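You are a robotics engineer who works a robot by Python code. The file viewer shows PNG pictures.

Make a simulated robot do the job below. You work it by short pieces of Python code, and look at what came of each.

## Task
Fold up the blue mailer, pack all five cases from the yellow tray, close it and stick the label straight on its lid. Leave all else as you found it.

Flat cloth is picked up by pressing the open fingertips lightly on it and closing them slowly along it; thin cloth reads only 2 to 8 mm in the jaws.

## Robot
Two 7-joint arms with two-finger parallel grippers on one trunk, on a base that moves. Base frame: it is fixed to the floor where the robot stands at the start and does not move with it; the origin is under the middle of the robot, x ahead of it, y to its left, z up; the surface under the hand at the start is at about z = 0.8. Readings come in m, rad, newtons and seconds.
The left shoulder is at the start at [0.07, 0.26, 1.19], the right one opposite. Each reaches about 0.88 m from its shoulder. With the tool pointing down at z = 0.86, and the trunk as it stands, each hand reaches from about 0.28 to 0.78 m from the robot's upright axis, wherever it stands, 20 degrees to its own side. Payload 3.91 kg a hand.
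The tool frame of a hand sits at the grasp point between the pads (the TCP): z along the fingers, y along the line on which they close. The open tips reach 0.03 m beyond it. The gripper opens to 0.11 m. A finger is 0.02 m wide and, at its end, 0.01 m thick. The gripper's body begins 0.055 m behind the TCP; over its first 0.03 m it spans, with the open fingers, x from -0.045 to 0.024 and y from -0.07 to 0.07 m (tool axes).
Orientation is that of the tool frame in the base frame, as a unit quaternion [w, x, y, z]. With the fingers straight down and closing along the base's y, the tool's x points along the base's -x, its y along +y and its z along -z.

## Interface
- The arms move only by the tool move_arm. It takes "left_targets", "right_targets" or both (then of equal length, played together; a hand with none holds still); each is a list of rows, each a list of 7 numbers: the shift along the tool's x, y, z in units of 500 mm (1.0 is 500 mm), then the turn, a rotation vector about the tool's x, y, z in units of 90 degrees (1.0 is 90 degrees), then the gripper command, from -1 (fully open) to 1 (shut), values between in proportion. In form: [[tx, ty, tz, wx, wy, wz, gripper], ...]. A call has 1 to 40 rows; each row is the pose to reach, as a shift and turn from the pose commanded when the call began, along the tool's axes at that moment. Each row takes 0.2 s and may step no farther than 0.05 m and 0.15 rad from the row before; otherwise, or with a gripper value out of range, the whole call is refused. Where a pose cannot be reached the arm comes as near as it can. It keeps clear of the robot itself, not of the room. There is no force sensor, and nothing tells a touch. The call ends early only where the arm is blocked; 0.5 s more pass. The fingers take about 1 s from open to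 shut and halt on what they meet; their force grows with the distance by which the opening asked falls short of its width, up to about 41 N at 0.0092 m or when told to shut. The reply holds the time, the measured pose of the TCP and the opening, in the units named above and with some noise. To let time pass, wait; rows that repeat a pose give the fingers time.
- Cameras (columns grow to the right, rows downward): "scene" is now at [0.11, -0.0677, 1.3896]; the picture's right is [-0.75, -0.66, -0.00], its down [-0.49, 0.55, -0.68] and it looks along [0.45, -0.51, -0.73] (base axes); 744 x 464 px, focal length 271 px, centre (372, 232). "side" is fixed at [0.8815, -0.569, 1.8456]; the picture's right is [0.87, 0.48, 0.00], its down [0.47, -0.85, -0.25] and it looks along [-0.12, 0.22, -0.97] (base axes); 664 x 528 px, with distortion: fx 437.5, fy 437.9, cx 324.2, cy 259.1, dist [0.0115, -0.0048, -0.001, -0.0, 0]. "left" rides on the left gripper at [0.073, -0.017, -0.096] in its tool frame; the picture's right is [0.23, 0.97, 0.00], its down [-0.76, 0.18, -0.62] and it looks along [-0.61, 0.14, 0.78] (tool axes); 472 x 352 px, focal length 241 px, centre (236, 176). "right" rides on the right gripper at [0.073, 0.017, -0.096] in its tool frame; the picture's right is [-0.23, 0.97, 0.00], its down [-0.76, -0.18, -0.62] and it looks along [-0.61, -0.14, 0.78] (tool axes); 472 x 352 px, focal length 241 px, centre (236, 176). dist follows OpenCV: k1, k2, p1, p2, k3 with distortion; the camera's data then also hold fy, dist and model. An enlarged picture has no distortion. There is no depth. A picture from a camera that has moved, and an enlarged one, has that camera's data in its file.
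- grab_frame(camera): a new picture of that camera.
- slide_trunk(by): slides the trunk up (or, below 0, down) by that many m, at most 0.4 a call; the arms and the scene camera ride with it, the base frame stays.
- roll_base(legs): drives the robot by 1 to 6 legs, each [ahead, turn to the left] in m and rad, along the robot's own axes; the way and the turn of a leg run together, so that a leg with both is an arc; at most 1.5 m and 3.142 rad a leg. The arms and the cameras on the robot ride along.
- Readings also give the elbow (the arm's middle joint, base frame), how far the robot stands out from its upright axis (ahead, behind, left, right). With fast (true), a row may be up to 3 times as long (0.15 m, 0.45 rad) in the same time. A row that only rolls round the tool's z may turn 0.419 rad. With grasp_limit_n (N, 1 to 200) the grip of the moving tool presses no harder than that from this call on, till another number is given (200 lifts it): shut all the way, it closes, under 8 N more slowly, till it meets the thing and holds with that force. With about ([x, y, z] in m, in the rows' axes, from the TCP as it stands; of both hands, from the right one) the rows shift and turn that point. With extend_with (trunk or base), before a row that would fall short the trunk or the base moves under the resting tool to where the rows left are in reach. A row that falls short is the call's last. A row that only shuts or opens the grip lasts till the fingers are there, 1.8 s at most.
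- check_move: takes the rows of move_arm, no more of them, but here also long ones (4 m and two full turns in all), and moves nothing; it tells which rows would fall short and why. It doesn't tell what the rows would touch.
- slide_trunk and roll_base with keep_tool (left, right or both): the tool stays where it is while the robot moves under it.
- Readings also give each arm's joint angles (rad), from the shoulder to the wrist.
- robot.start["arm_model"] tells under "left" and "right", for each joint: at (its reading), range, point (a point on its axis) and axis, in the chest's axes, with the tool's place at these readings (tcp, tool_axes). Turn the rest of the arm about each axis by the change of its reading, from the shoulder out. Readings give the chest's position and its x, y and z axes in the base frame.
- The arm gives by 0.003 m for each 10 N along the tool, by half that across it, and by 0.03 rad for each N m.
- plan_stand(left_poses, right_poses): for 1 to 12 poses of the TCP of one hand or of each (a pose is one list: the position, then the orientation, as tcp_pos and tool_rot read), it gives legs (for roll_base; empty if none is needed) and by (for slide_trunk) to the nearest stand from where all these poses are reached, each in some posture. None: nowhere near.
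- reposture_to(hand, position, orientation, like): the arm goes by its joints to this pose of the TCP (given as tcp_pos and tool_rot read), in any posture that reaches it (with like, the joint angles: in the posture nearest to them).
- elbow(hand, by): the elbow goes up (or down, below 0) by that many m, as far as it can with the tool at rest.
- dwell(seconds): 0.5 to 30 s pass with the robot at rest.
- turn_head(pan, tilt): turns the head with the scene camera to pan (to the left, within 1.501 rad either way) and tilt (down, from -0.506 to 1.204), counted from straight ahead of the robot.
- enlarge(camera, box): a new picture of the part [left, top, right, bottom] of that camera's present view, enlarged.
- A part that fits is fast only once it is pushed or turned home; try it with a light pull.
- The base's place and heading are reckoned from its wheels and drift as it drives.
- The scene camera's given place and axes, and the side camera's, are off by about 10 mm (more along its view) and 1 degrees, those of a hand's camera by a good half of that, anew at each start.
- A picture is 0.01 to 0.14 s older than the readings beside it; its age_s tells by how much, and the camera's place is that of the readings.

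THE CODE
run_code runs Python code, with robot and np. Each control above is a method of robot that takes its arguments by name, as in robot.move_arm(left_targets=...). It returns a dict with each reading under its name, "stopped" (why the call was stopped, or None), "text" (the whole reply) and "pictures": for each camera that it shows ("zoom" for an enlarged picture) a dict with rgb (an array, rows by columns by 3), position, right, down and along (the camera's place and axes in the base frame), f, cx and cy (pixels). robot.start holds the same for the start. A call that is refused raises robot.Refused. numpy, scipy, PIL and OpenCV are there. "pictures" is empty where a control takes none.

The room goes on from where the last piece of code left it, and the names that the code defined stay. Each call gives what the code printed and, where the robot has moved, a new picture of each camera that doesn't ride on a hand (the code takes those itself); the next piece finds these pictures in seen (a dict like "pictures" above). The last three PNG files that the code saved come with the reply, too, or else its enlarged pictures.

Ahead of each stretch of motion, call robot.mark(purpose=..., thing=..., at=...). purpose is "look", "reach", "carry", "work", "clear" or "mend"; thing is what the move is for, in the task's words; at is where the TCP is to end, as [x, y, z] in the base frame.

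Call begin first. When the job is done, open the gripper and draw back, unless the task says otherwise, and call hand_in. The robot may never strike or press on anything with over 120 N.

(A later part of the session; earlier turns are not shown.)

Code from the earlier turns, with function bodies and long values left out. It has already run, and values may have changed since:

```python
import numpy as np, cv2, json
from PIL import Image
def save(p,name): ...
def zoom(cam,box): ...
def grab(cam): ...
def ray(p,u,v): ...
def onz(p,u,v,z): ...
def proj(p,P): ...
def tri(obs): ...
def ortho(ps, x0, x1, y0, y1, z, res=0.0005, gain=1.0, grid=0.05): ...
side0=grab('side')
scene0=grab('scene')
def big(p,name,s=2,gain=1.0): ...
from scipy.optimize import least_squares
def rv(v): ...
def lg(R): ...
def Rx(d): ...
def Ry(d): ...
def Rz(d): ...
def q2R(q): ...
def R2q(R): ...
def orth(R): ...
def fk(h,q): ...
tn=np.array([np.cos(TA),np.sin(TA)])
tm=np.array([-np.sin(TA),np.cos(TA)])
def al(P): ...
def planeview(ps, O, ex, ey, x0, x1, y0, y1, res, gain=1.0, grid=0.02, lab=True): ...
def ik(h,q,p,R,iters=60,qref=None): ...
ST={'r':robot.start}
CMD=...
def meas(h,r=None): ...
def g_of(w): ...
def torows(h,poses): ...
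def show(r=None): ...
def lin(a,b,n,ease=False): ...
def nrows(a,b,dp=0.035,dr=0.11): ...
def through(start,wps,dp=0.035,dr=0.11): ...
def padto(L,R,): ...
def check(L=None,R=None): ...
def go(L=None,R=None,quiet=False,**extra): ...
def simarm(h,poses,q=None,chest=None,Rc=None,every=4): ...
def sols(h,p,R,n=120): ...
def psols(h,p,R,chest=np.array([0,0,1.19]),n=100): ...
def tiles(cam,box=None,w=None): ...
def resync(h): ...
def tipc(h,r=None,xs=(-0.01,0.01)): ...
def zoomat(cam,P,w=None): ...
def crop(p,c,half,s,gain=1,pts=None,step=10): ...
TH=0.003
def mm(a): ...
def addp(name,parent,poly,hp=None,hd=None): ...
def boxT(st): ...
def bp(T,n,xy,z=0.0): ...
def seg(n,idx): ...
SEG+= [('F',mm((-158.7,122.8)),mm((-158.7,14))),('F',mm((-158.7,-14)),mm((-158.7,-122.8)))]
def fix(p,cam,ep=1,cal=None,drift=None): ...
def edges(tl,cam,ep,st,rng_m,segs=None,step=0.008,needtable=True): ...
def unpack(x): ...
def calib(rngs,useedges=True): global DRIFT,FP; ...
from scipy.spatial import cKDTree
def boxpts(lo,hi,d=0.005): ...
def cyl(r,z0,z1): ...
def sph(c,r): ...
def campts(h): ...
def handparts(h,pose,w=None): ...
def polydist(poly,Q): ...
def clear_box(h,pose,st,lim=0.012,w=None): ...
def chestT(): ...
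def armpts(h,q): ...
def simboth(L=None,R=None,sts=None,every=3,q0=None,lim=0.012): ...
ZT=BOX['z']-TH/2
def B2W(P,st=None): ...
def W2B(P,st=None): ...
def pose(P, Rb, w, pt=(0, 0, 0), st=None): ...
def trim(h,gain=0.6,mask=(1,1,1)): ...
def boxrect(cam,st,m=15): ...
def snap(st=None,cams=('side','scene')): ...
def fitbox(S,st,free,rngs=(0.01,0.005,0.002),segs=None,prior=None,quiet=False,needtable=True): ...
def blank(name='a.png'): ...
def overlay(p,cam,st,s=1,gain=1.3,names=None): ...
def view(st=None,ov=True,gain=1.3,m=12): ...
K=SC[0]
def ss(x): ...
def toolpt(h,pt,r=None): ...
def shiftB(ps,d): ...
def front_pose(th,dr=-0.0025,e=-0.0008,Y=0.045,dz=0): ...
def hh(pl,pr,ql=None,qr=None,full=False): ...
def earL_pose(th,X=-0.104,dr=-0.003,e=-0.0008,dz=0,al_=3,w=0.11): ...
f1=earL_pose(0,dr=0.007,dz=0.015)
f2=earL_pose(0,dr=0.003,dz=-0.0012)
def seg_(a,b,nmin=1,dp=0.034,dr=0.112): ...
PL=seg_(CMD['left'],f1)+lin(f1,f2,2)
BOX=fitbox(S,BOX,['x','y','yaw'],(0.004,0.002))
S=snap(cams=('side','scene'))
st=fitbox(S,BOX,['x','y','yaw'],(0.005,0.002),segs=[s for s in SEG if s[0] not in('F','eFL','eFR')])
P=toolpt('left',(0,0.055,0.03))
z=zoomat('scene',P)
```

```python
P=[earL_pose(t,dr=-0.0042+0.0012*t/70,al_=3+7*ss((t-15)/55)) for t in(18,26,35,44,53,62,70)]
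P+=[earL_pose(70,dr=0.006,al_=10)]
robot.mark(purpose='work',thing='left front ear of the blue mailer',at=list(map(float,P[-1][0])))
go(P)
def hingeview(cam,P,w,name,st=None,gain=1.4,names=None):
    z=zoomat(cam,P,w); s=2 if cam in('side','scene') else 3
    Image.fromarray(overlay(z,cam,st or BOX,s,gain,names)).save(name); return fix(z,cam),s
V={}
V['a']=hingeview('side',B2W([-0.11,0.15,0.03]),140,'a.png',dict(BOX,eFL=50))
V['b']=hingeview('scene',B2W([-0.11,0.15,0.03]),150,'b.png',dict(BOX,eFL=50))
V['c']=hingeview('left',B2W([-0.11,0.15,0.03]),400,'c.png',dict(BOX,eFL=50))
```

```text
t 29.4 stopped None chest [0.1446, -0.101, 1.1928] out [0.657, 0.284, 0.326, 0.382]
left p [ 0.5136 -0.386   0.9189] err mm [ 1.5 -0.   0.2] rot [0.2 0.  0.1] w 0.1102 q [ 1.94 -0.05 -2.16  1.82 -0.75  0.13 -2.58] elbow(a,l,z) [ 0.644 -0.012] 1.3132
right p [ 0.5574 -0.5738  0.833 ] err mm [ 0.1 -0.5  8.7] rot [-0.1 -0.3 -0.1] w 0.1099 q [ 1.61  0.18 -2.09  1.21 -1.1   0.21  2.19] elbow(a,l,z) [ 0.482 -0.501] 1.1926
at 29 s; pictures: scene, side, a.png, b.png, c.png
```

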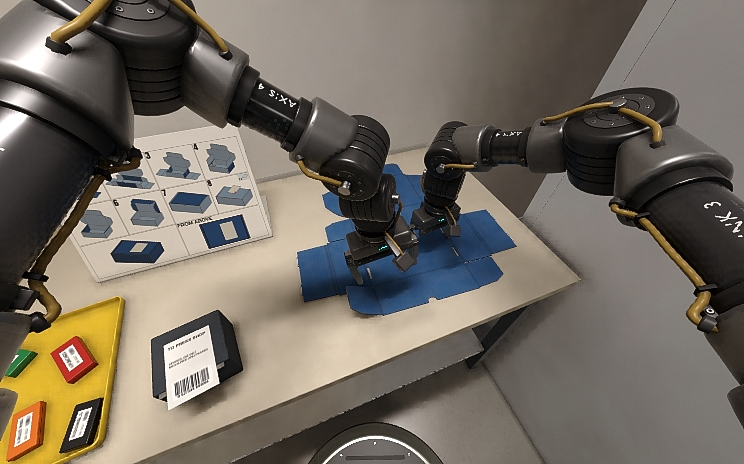

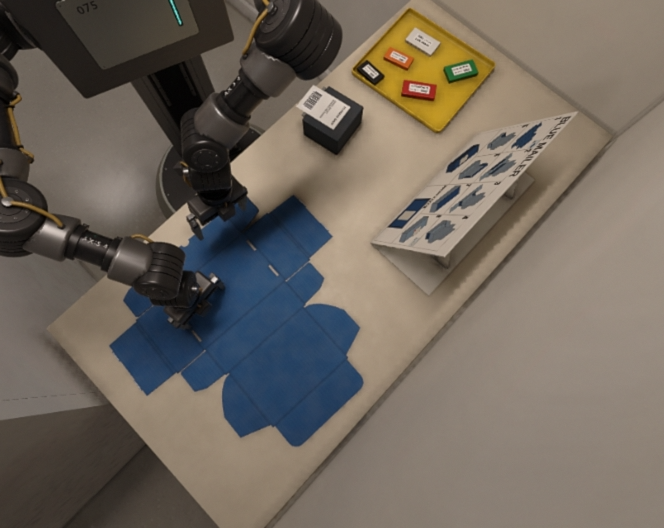

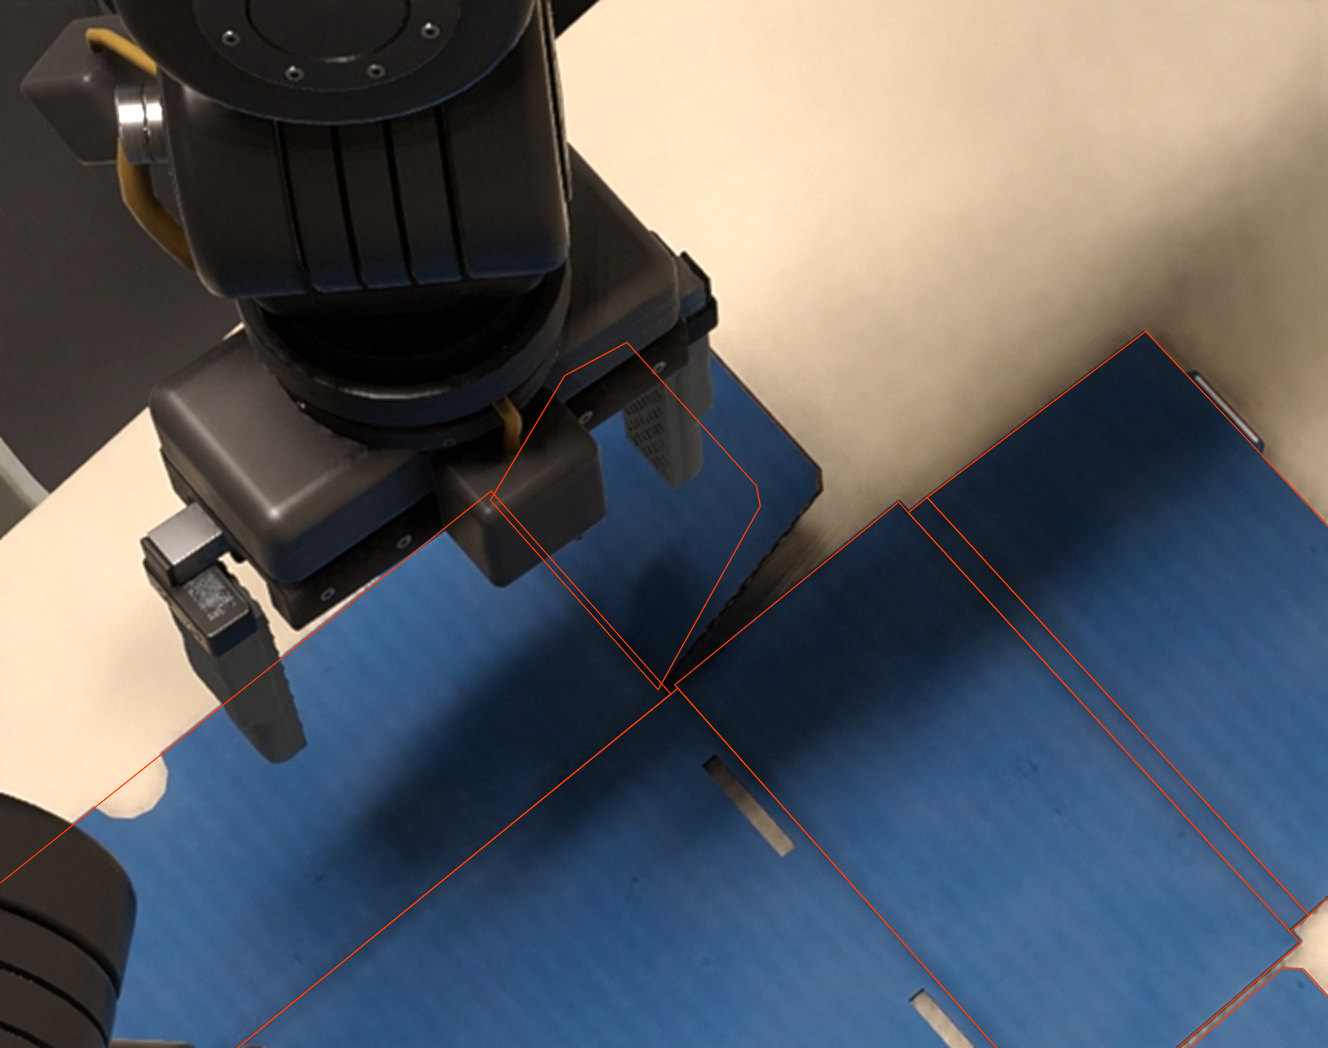

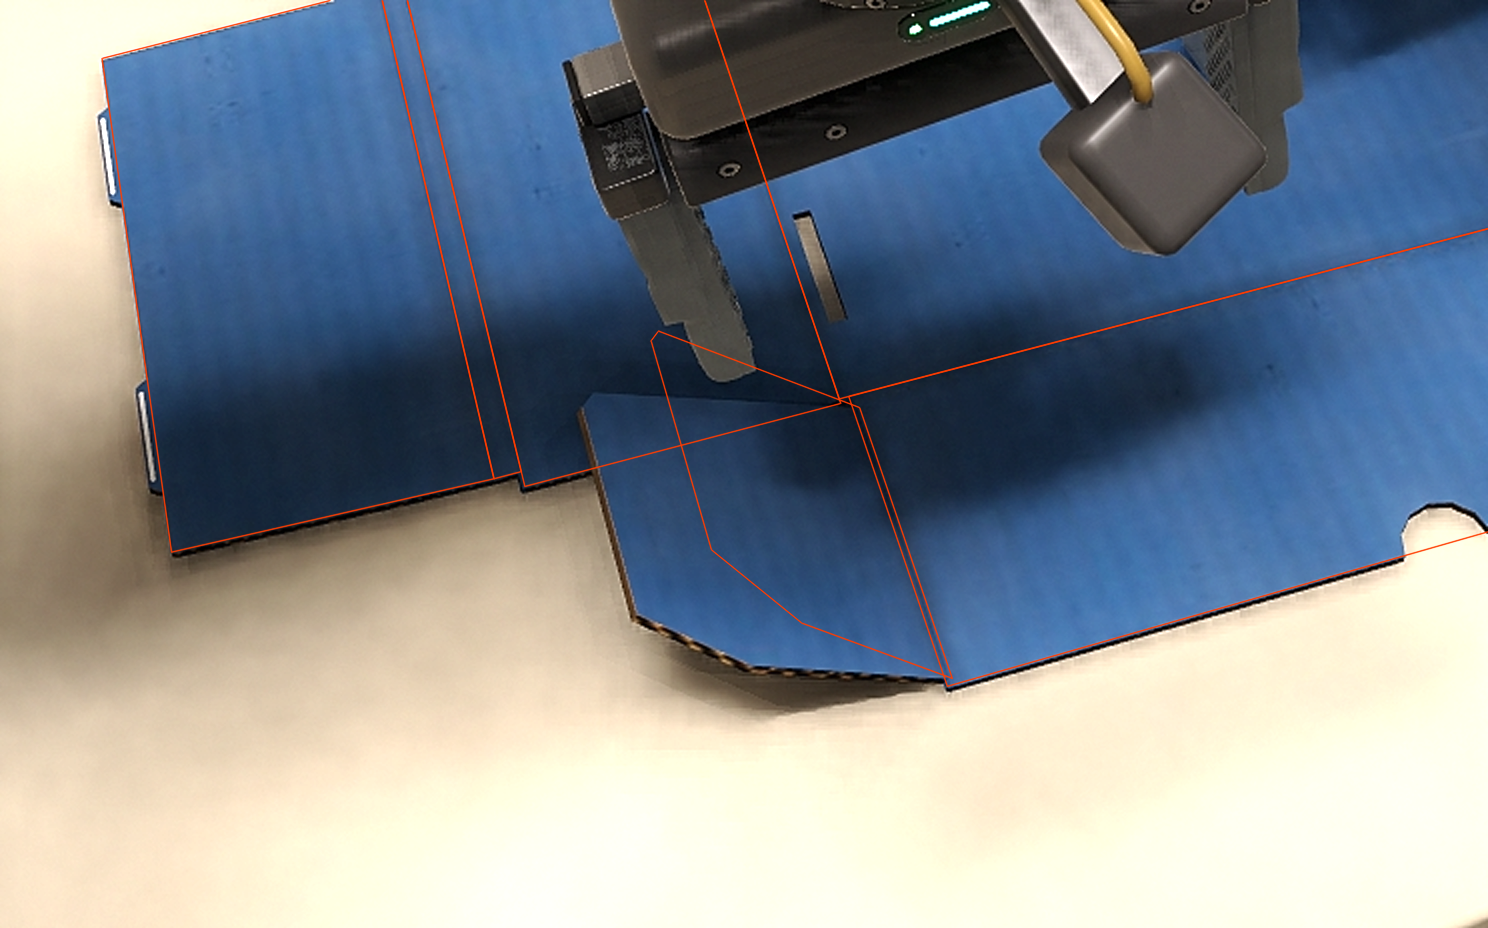

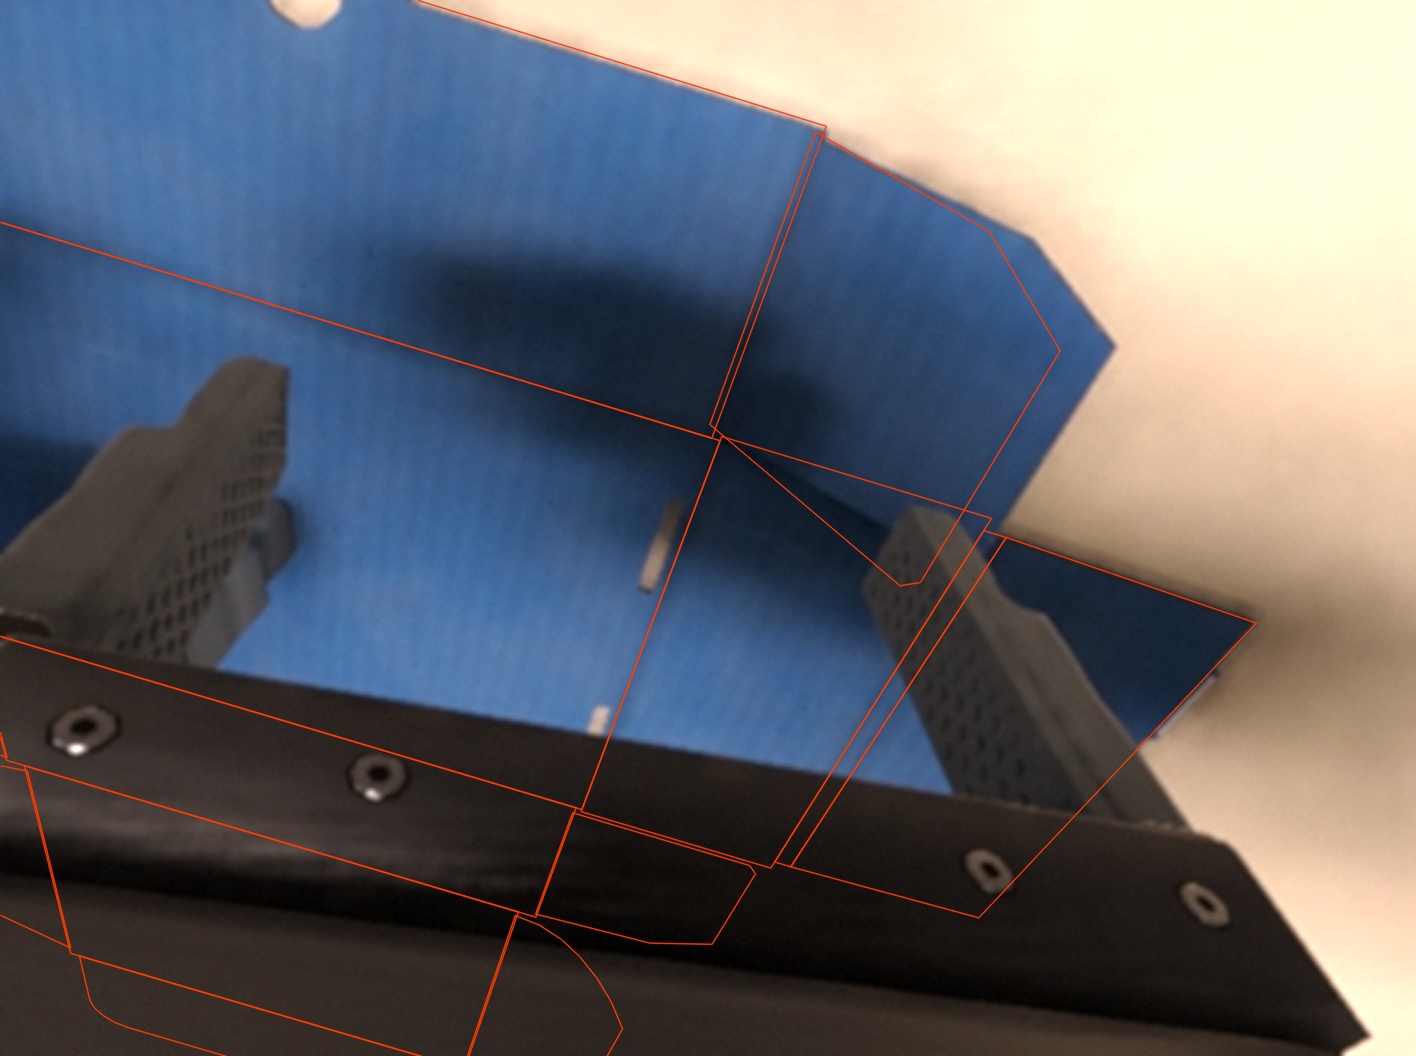

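```python
def fitclicks(obs,st,free,quiet=False):
    # obs: (view key, panel, (X,Y) mm, face -1/0/+1, (u,v))
    def res(x):
        s=dict(st,**dict(zip(free,x))); T=boxT(s); out=[]
        for k,n,xy,f,uv in obs:
            p,sc=V[k]; P=bp(T,n,mm(xy),f*TH/2); out.append((proj(p,P)[0]-((np.array(uv)+0.5)/sc-0.5))*np.linalg.norm(P[0]-p['position'])/p['f']*1e3)
        return np.r_[np.concatenate(out),[(s[k]-st.get(k,0))/(0.02 if k in 'xyz' else 40) for k in free]]
    r=least_squares(res,[st.get(k,0) for k in free],x_scale='jac',loss='soft_l1'); s=dict(st,**{k:float(v) for k,v in zip(free,r.x)})
    if not quiet: print({k:round(s[k],4 if k in 'xyz' else 1) for k in free},'res mm',np.round(res(r.x)[:2*len(obs)],1))
    return s
BOX=fitclicks([('b','eFL',(-141.3,199.2),1,(637,616)),('b','eFL',(-88.5,199.2),1,(583,407)),('a','eFL',(-88.5,199.2),1,(815,470)),('c','eFL',(-141.3,199.2),1,(1115,346))],dict(BOX,eFL=30),['eFL'])
```

```text
{'eFL': 30.7} res mm [-0.  -0.5 -0.2 -0.5  0.9  0.2 -0.1 -0.6]
at 29 s; pictures: none, as the robot has not moved
```

```python
def ear_grasp(n,st,s,d,gam,w,back=0.0,off=0.0,camup=True):
    # fingertip centre at (s from the ear's crease, d from the wall's crease); off: along the ear's inside normal
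    sy=1 if n[-1]=='L' else -1; sx=-1 if n[1]=='F' else 1
    R,t=boxT(st)[n]; g=np.radians(gam); sh=np.array([0,sy,0.]); dh=np.array([sx,0,0.])
    z=-(np.cos(g)*sh+np.sin(g)*dh); x=(np.cos(g)*dh-np.sin(g)*sh)*(1 if camup else -1); Rl=np.c_[x,np.cross(z,x),z]
    P=np.array([sx*(0.0813*K+d),sy*(0.1222*K+s),off])-z*back
    return [R@(P-0.03*z)+t,R@Rl,g_of(w)]
def front_seq(gam,s=0.040,d=0.045,top=125):
    sts=[dict(BOX,F=f,eFL=e) for f,e in[(0,48),(8,48),(16,47),(25,45),(35,41),(45,35),(55,28),(65,20),(75,12),(85,4),(92,0),(100,-1),(108,-1),(116,-1),(top,-1)]]
    return [ear_grasp('eFL',x,s,d,gam,0.003) for x in sts],sts
for gam in(35,45):
    Ps,sts=front_seq(gam); pre=ear_grasp('eFL',dict(BOX,eFL=44),0.04,0.045,gam,0.05,back=0.055)
    A=seg_(CMD['left'],pre); print(gam,len(A))
    q=simboth(A,None,[BOX],every=4); q=simboth(Ps,None,sts,q0=q,every=2,lim=0.02)
    check([pre]+Ps)
blank()
```

```text
35 8
0  hh 0.080  l q[ 1.9 -0.  -2.2  1.9 -0.7  0.  -2.5] lmin -0.30 {}
4  hh 0.149  l q[ 1.9 -0.1 -2.3  2.4 -0.8 -1.  -2. ] lmin -0.23 {'f+:eFL': 2.2}
5 IK! hh 0.169  l q[ 1.9 -0.3 -2.5  2.4 -1.  -1.2 -1.6] lmin -0.21 {'f+:eFL': 6.0}
6 IK! hh 0.186  l q[ 1.7 -0.3 -2.5  2.4 -1.4 -1.3 -1.2] lmin -0.20 {}
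7 IK! hh 0.199  l q[ 1.7 -0.3 -2.5  2.4 -1.4 -1.3 -1.2] lmin -0.19 {}
0 IK! hh 0.167  l q[ 1.7 -0.3 -2.5  2.3 -1.3 -1.3 -1.4] lmin -0.21 {'f+:eFL': -0.0, 'f+:table': 19.3, 'f-:eFL': 0.0}
2  hh 0.159  l q[ 1.7  0.2 -2.3  2.3 -0.5 -1.  -2.4] lmin -0.21 {'f+:eFL': -0.0, 'f-:eFL': -0.0}
4  hh 0.155  l q[ 1.6  0.4 -2.2  2.2 -0.3 -0.6 -2.6] lmin -0.21 {'f+:eFL': -0.0, 'f-:eFL': -0.0}
6  hh 0.154  l q[ 1.6  0.6 -2.2  2.1 -0.2 -0.3 -2.5] lmin -0.20 {'f+:eFL': -0.0, 'f-:eFL': -0.0}
8  hh 0.155  l q[ 1.4  0.7 -2.1  2.  -0.1 -0.2 -2.2] lmin -0.20 {'f+:eFL': -0.0, 'f-:eFL': -0.0}
10  hh 0.155  l q[ 1.4  0.7 -2.1  2.  -0.1 -0.2 -1.9] lmin -0.19 {'f+:eFL': -0.0, 'f-:eFL': -0.0}
12  hh 0.153  l q[ 1.4  0.7 -2.   1.9 -0.1  0.1 -1.6] lmin -0.20 {'f+:eFL': -0.0, 'f-:eFL': -0.0}
14  hh 0.151  l q[ 1.4  0.6 -2.   1.7 -0.2  0.4 -1.4] lmin -0.20 {'f+:eFL': -0.0, 'f-:eFL': -0.0, 'body:iL': 16.2, 'body:table': 19.2}
left hand would fall short: row 1, 2 (row 1: joint 2 at its end (1 is at the shoulder); short by 0.028 m and 0.175 rad; another posture of the arm reaches the last pose; with extend_with the robot looks for a place from which the rows are in reach)
45 9
0  hh 0.079  l q[ 1.9 -0.  -2.2  1.9 -0.7  0.  -2.5] lmin -0.31 {}
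4  hh 0.138  l q[ 1.9 -0.2 -2.3  2.3 -0.9 -0.9 -1.8] lmin -0.25 {'f+:eFL': 3.0}
5 IK! hh 0.157  l q[ 1.8 -0.3 -2.3  2.4 -1.4 -1.  -1.3] lmin -0.23 {'f+:eFL': 1.6}
6 IK! hh 0.175  l q[ 1.7 -0.3 -2.4  2.4 -1.4 -1.1 -1.3] lmin -0.21 {'f+:eFL': 7.2}
7 IK! hh 0.190  l q[ 1.7 -0.3 -2.5  2.3 -1.4 -1.2 -1.2] lmin -0.20 {}
8 IK! hh 0.192  l q[ 1.7 -0.3 -2.5  2.3 -1.4 -1.2 -1.2] lmin -0.19 {}
0 IK! hh 0.168  l q[ 1.6 -0.3 -2.5  2.2 -1.4 -1.2 -1.3] lmin -0.21 {'f+:eFL': -0.0, 'f+:table': 18.3, 'f-:eFL': -0.0}
1 IK! hh 0.164  l q[ 1.7 -0.3 -2.4  2.2 -1.4 -1.2 -1.2] lmin -0.21 {'f+:eFL': -0.0, 'f-:eFL': -0.0}
2  hh 0.161  l q[ 1.7 -0.3 -2.4  2.3 -1.3 -1.1 -1.3] lmin -0.21 {'f+:eFL': -0.0, 'f-:eFL': -0.0}
4  hh 0.155  l q[ 1.6  0.3 -2.1  2.2 -0.7 -0.8 -2.2] lmin -0.21 {'f+:eFL': -0.0, 'f-:eFL': -0.0}
6  hh 0.153  l q[ 1.5  0.5 -2.   2.2 -0.5 -0.5 -2.3] lmin -0.20 {'f+:eFL': -0.0, 'f-:eFL': 0.0}
8  hh 0.154  l q[ 1.4  0.6 -1.9  2.1 -0.4 -0.4 -2. ] lmin -0.20 {'f+:eFL': -0.0, 'f-:eFL': -0.0}
10  hh 0.154  l q[ 1.4  0.6 -1.9  2.  -0.4 -0.2 -1.7] lmin -0.20 {'f+:eFL': -0.0, 'f-:eFL': -0.0}
12  hh 0.152  l q[ 1.4  0.6 -1.9  1.9 -0.5  0.1 -1.6] lmin -0.20 {'f+:eFL': -0.0, 'f-:eFL': -0.0}
14  hh 0.150  l q[ 1.4  0.6 -1.8  1.6 -0.5  0.5 -1.5] lmin -0.20 {'f+:eFL': -0.0, 'f-:eFL': -0.0}
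left hand would fall short: row 1, 2, 3 (row 1: joint 2, 5 at its end (1 is at the shoulder); short by 0.043 m and 0.314 rad; another posture of the arm reaches the last pose; with extend_with the robot looks for a place from which the rows are in reach)
at 29 s; pictures: scene, side, a.png
```

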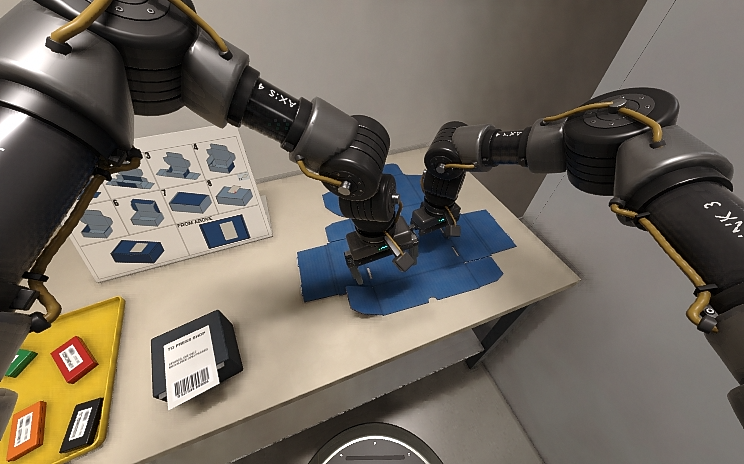

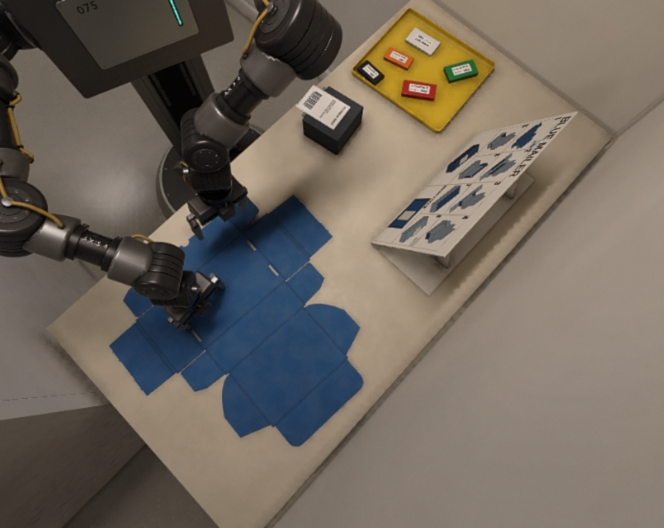

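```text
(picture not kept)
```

```python
def shot(key,cam,box,name,s=2,gain=1.0):
    z=zoom(cam,box); big(z,name,s,gain); V[key]=(fix(z,cam),s)
shot('a','scene',[130,300,270,420],'a.png',2,1.2); shot('b','side',[285,75,396,163],'b.png',2,1.2)
def triV(*obs):
    return tri([(V[k][0],(u+0.5)/V[k][1]-0.5,(v+0.5)/V[k][1]-0.5) for k,u,v in obs])
def onzV(k,u,v,z): return onz(V[k][0],(u+0.5)/V[k][1]-0.5,(v+0.5)/V[k][1]-0.5,z)
s0=fix(scene0,'scene',0); sd=fix(side0,'side')
for a,b in[((181,117),(494/2*0+447,241)),((233,218),(372,243))]:
    X,e=tri([(s0,*a),(sd,*b)]); print(X,al(X),e)
```

```text
[ 0.9639 -0.2646  1.073 ] [ 0.9995 -0.0148] [np.float64(0.010606357398300995), np.float64(0.010606357398301146)]
[ 0.8355 -0.2413  0.805 ] [ 0.8693 -0.0244] [np.float64(0.0010971004565385638), np.float64(0.0010971004565386233)]
at 29 s; pictures: a.png, b.png
```

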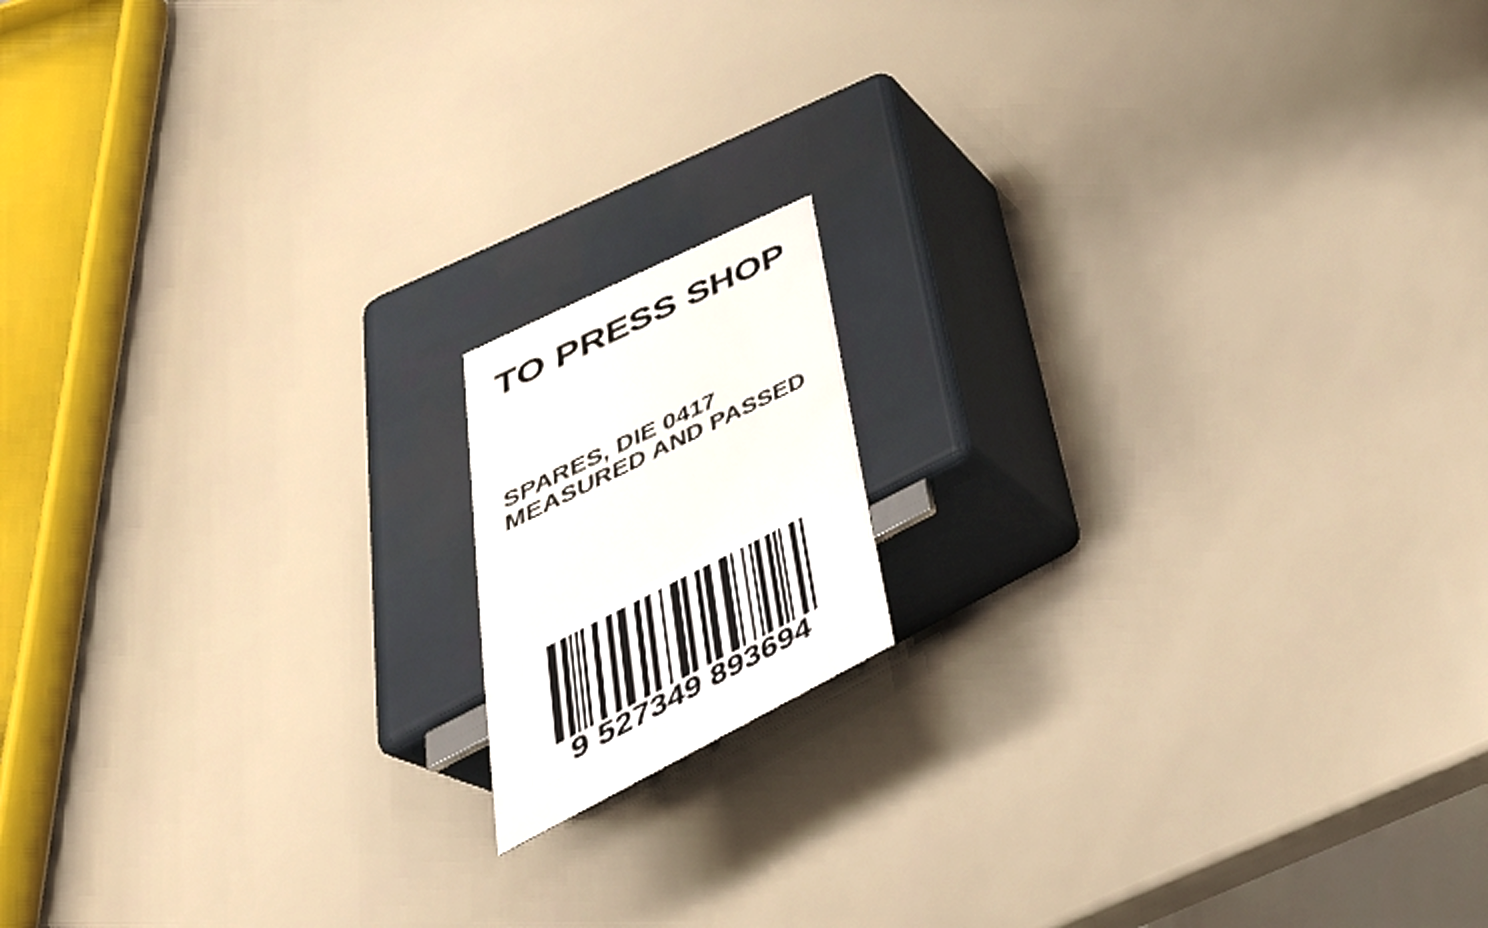

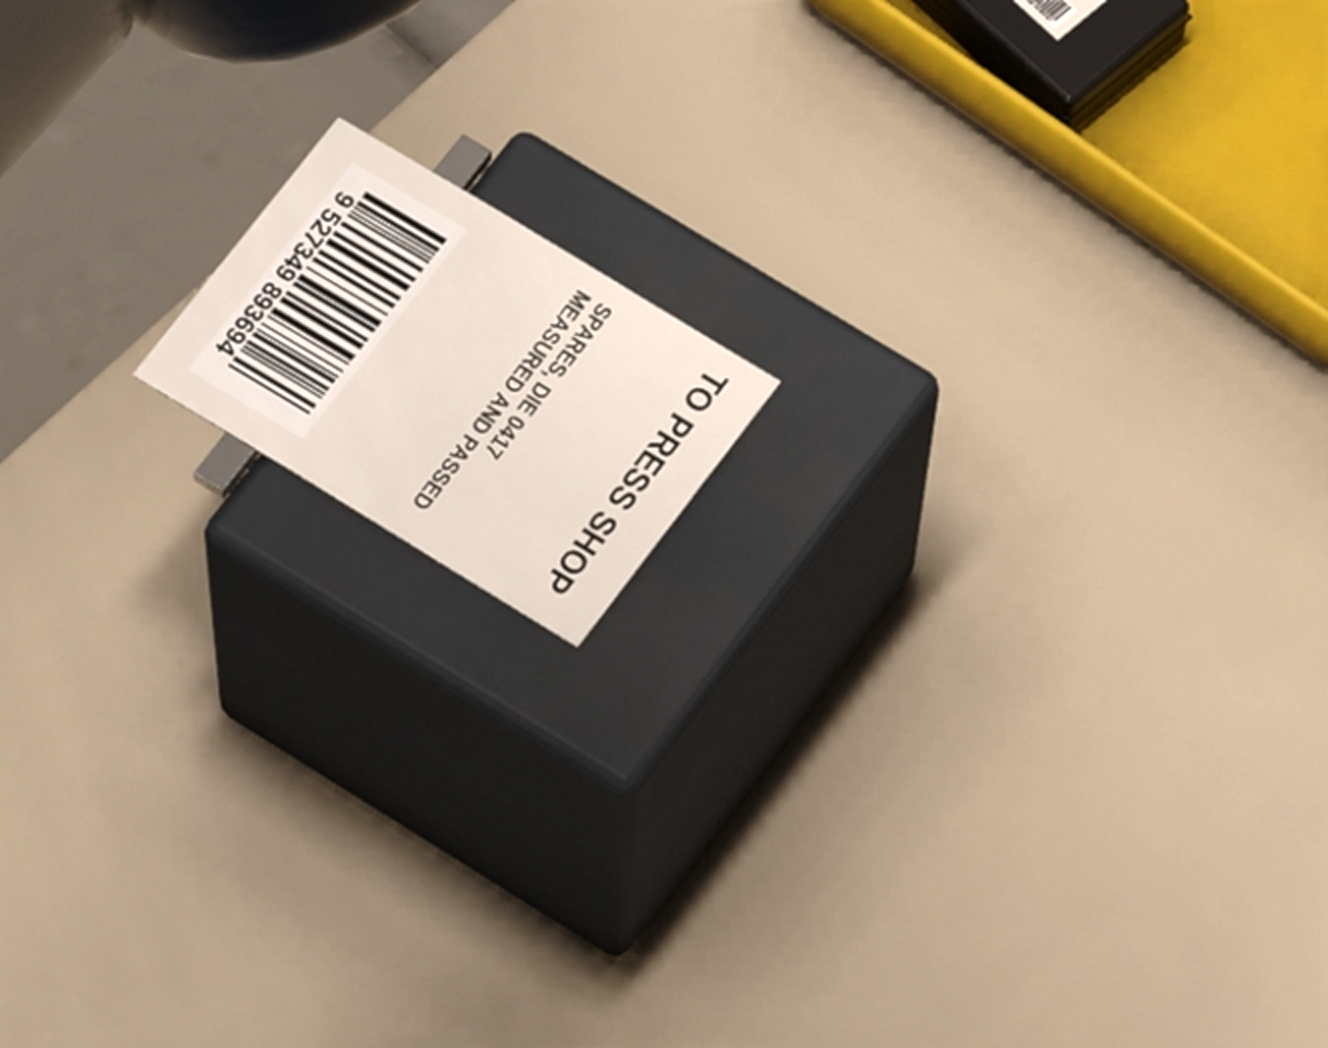

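```python
LAB={}
for nm,a,b in[('TL',(462,353),(782,381)),('TR',(812,195),(578,648)),('BR',(896,645),(134,375)),('BL',(498,856),(339,117)),('dBL',(364,305),(938,378)),('dBR',(885,72),(627,783)),('dFR',(965,455),(208,525)),('dFL',(380,745),(523,132)),('barR',(934,510),(195,476)),('barL',(427,767),(464,134))]:
    X,e=triV(('a',*a),('b',*b)); LAB[nm]=X; print(nm,X,np.round(al(X),3),round(e[0]*1e3,1))
print(np.linalg.norm(LAB['TL']-LAB['TR']),np.linalg.norm(LAB['TL']-LAB['BL']))
def quad(a,b,c,d,n=25):
    s,t=np.meshgrid(np.linspace(0,1,n),np.linspace(0,1,n)); s=s.reshape(-1,1); t=t.reshape(-1,1)
    return (a*(1-s)+b*s)*(1-t)+(d*(1-s)+c*s)*t
def T2W(a,l,z): return np.r_[a*tn+l*tm,z]
D=[LAB[k] for k in('dBL','dBR','dFR','dFL')]; lo=[np.r_[p[:2],ZT] for p in D]
ENV=np.vstack([quad(*D),quad(*[LAB[k] for k in('TL','TR','BR','BL')])]+[quad(D[i],D[(i+1)%4],lo[(i+1)%4],lo[i]) for i in range(4)]+[quad(T2W(0.869,-0.024,ZT),T2W(0.869,0.40,ZT),T2W(1.0,0.40,1.10),T2W(1.0,-0.024,1.10),60)])
ENVT=cKDTree(ENV)
BODY=np.vstack([boxpts([-.024,-.057,-.105],[.024,.057,-.055]),boxpts([-.046,-.02,-.105],[-.024,.02,-.056]),cyl(.035,-.155,-.105),sph([0,0,-.19],.055)])
def simboth(L=None,R=None,sts=None,every=3,q0=None,lim=0.012):
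    n=max(len(L or []),len(R or [])); c,Rc=chestT()
    q=dict(q0) if q0 else {h:np.array(ST['r'][h+'_joint angles']) for h in CMD}
    for i in range(n):
        ps={'left':L[min(i,len(L)-1)] if L else CMD['left'],'right':R[min(i,len(R)-1)] if R else CMD['right']}; A={}; s=''; bad=False
        for h in ps:
            q[h],e=ik(h,q[h],Rc.T@(ps[h][0]-c),Rc.T@ps[h][1]); bad|=e>1e-3
        if not(i%every==0 or i==n-1 or bad): continue
        for h in ps:
            ap,pts=armpts(h,q[h]); A[h]=np.vstack(list(handparts(h,ps[h]).values())+[ap])
            if (L if h=='left' else R):
                s+=' %s q%s'%(h[0],np.round(q[h],1)); e=ENVT.query(A[h],distance_upper_bound=0.06)[0].min(); ll=al(A[h])
                if e<0.06: s+=' ENV %.3f'%e
                m=ll[:,0]<0.69
                if m.any() and ll[m,1].min()<-0.65: s+=' WALL %.3f'%ll[m,1].min()
                if ll[:,1].max()>0.58: s+=' LWALL %.3f'%ll[:,1].max()
                if ap[:,2].min()<ZT+0.04: s+=' ARMLOW %.3f'%ap[:,2].min()
                if sts is not None: s+=' '+str(clear_box(h,ps[h],sts[min(i,len(sts)-1)],lim))
        print(i,'IK!' if bad else '','hh %.3f'%cKDTree(A['left']).query(A['right'])[0].min(),s)
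    return q
def front_seq(gam,s=0.040,d=0.046,top=120):
    sts=[dict(BOX,F=f,eFL=e) for f,e in[(0,52),(6,52),(13,50),(20,47),(27,44),(34,40),(41,36),(48,31),(55,26),(62,21),(68,16),(74,11),(80,6),(86,2),(92,-1),(99,-1.5),(106,-1.5),(113,-1.5),(top,-1.5)]]
    return [ear_grasp('eFL',x,s,d,gam,0.0) for x in sts],sts
gam=22
Ps,sts=front_seq(gam)
w1=ear_grasp('eFL',dict(BOX,eFL=58),0.04,0.046,8,0.10,back=0.05)
w2=ear_grasp('eFL',dict(BOX,eFL=48),0.04,0.046,gam,0.065,back=0.035)
w3=ear_grasp('eFL',dict(BOX,eFL=52),0.04,0.046,gam,0.04,back=0.0)
A=through(CMD['left'],[w1,w2],0.03,0.11)+lin(w2,w3,4); print(len(A))
q=simboth(A,None,[BOX],every=1); q=simboth(Ps,None,sts,q0=q,every=3,lim=0.02)
check(A+Ps); blank()
```

```text
TL [0.6269 0.0274 0.8763] [0.6   0.184] 0.1
TR [ 0.6193 -0.0482  0.8754] [0.612 0.108] 0.1
BR [ 0.5059 -0.0368  0.8745] [0.499 0.091] 0.3
BL [0.5133 0.0386 0.8752] [0.487 0.166] 0.1
dBL [0.6548 0.0455 0.8738] [0.623 0.208] 0.1
dBR [ 0.6429 -0.071   0.8748] [0.64  0.092] 0.7
dFR [ 0.5369 -0.0599  0.8737] [0.535 0.076] 0.4
dFL [0.5494 0.0551 0.8747] [0.518 0.191] 0.1
barR [ 0.5289 -0.0511  0.874 ] [0.525 0.083] 0.2
barL [0.5389 0.0477 0.8755] [0.51  0.181] 0.2
0.075999186258957 0.11420388884550683
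11
0  hh 0.089  l q[ 1.9  0.  -2.2  2.  -0.7 -0.  -2.6] {}
1  hh 0.107  l q[ 1.9  0.1 -2.2  2.1 -0.6 -0.2 -2.6] {}
2  hh 0.128  l q[ 1.9  0.2 -2.2  2.2 -0.6 -0.4 -2.6] {}
3  hh 0.150  l q[ 1.8  0.3 -2.2  2.3 -0.5 -0.6 -2.7] {}
4  hh 0.156  l q[ 1.8  0.3 -2.2  2.4 -0.5 -0.8 -2.7] {}
5  hh 0.163  l q[ 1.7  0.3 -2.2  2.4 -0.5 -1.  -2.8] {'f+:eFL': 10.2}
6  hh 0.170  l q[ 1.5  0.4 -2.2  2.4 -0.4 -1.2 -2.9] {'f+:eFL': 8.2}
7  hh 0.165  l q[ 1.6  0.3 -2.2  2.4 -0.4 -1.1 -2.9] {'f+:eFL': 4.2}
8  hh 0.160  l q[ 1.6  0.3 -2.2  2.3 -0.5 -1.1 -2.8] {'f+:eFL': 0.0}
9  hh 0.155  l q[ 1.6  0.2 -2.3  2.3 -0.5 -1.1 -2.7] {'f+:eFL': -1.5}
10  hh 0.150  l q[ 1.6  0.2 -2.3  2.3 -0.5 -1.1 -2.7] {'f+:eFL': -1.5, 'f+:table': 11.6}
0  hh 0.164  l q[ 1.6  0.2 -2.3  2.3 -0.5 -1.1 -2.7] {'f+:eFL': -1.5, 'f-:eFL': -1.5}
3  hh 0.158  l q[ 1.6  0.4 -2.2  2.2 -0.3 -0.6 -2.8] {'f+:eFL': -1.5, 'f-:eFL': -1.5}
6  hh 0.157  l q[ 1.5  0.6 -2.1  2.1 -0.2 -0.2 -2.7] {'f+:eFL': -1.5, 'f-:eFL': -1.5}
9  hh 0.157  l q[ 1.4  0.7 -2.1  2.  -0.   0.  -2.5] {'f+:eFL': -1.5, 'f-:eFL': -1.5}
12  hh 0.158  l q[ 1.2  0.8 -2.   2.   0.1 -0.  -2.3] ENV 0.023 {'f+:eFL': -1.5, 'f-:eFL': -1.5}
15  hh 0.156  l q[ 1.2  0.8 -2.   1.9  0.1  0.  -1.9] ENV 0.022 {'f+:eFL': -1.5, 'f-:eFL': -1.5}
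18  hh 0.153  l q[ 1.2  0.7 -1.9  1.8  0.   0.3 -1.6] ENV 0.031 {'f+:eFL': -1.5, 'f-:eFL': -1.5, 'body:iL': 19.8}
every row is in reach
at 29 s; pictures: scene, side, a.png
```

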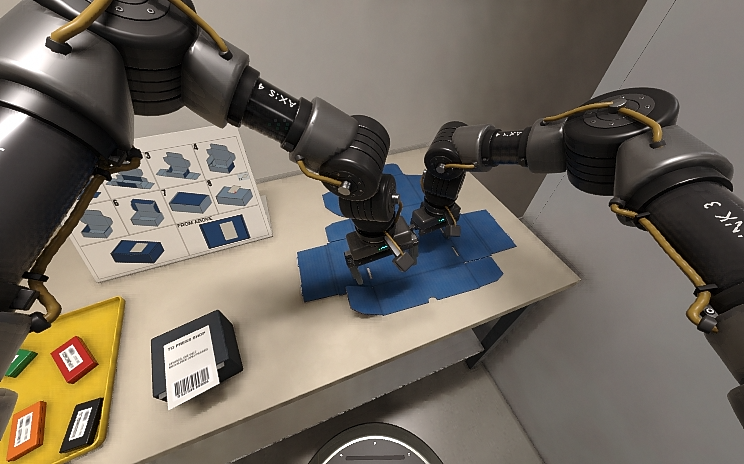

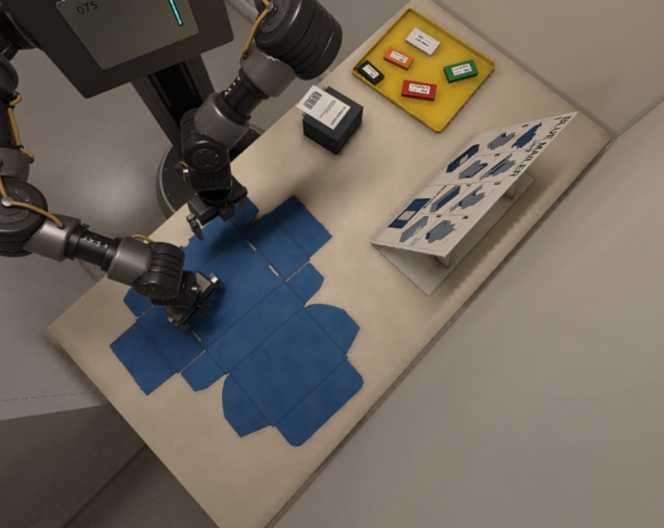

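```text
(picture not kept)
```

```python
gam=25
Ps,sts=front_seq(gam)
w1=ear_grasp('eFL',dict(BOX,eFL=58),0.04,0.046,9,0.10,back=0.05)
w2=ear_grasp('eFL',dict(BOX,eFL=49),0.04,0.046,gam-3,0.068,back=0.035)
w3=ear_grasp('eFL',dict(BOX,eFL=52),0.04,0.046,gam,0.046,back=0.0)
A=through(CMD['left'],[w1,w2],0.03,0.11)+lin(w2,w3,3)+[Ps[0]]
r=check(A+Ps[1:])
if r['every row is in reach']:
    robot.mark(purpose='reach',thing='left front ear of the blue mailer',at=list(map(float,Ps[0][0])))
    go(A,grasp_limit_n=25)
    V['a']=hingeview('side',B2W([-0.11,0.15,0.03]),180,'a.png',sts[0])
    V['b']=hingeview('scene',B2W([-0.11,0.15,0.03]),200,'b.png',sts[0])
    V['c']=hingeview('left',B2W([-0.11,0.15,0.03]),472,'c.png',sts[0])
```

```text
every row is in reach
at 29 s; pictures: scene, side
```

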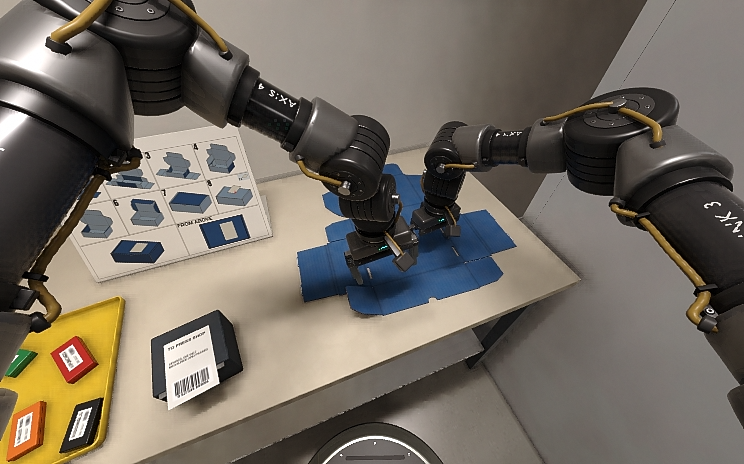

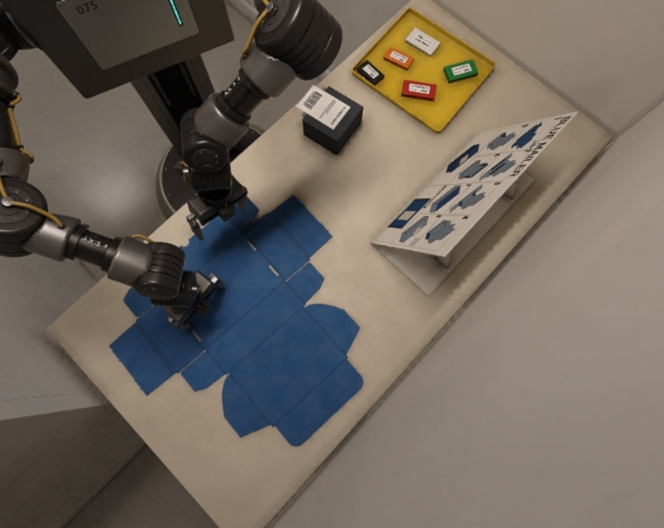

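```python
robot.mark(purpose='reach',thing='left front ear of the blue mailer',at=list(map(float,Ps[0][0])))
go(A,grasp_limit_n=25)
V['a']=hingeview('side',B2W([-0.11,0.15,0.03]),180,'a.png',sts[0])
V['b']=hingeview('scene',B2W([-0.11,0.15,0.03]),200,'b.png',sts[0])
V['c']=hingeview('left',B2W([-0.11,0.15,0.03]),472,'c.png',sts[0])
```

```text
t 33.7 stopped None chest [0.1486, -0.1013, 1.1901] out [0.657, 0.284, 0.369, 0.383]
left p [ 0.498  -0.3164  0.854 ] err mm [-0.2 -0.1 -0.7] rot [-0.2 -0.  -0.3] w 0.0023 q [ 1.58  0.14 -2.23  2.29 -0.72 -1.15 -2.49] elbow(a,l,z) [0.692 0.047] 1.1777
right p [ 0.5574 -0.5738  0.833 ] err mm [ 0.1 -0.5  8.7] rot [-0.1 -0.3 -0.1] w 0.1099 q [ 1.62  0.18 -2.09  1.22 -1.1   0.21  2.19] elbow(a,l,z) [ 0.483 -0.503] 1.1917
at 34 s; pictures: scene, side, a.png, b.png, c.png
```

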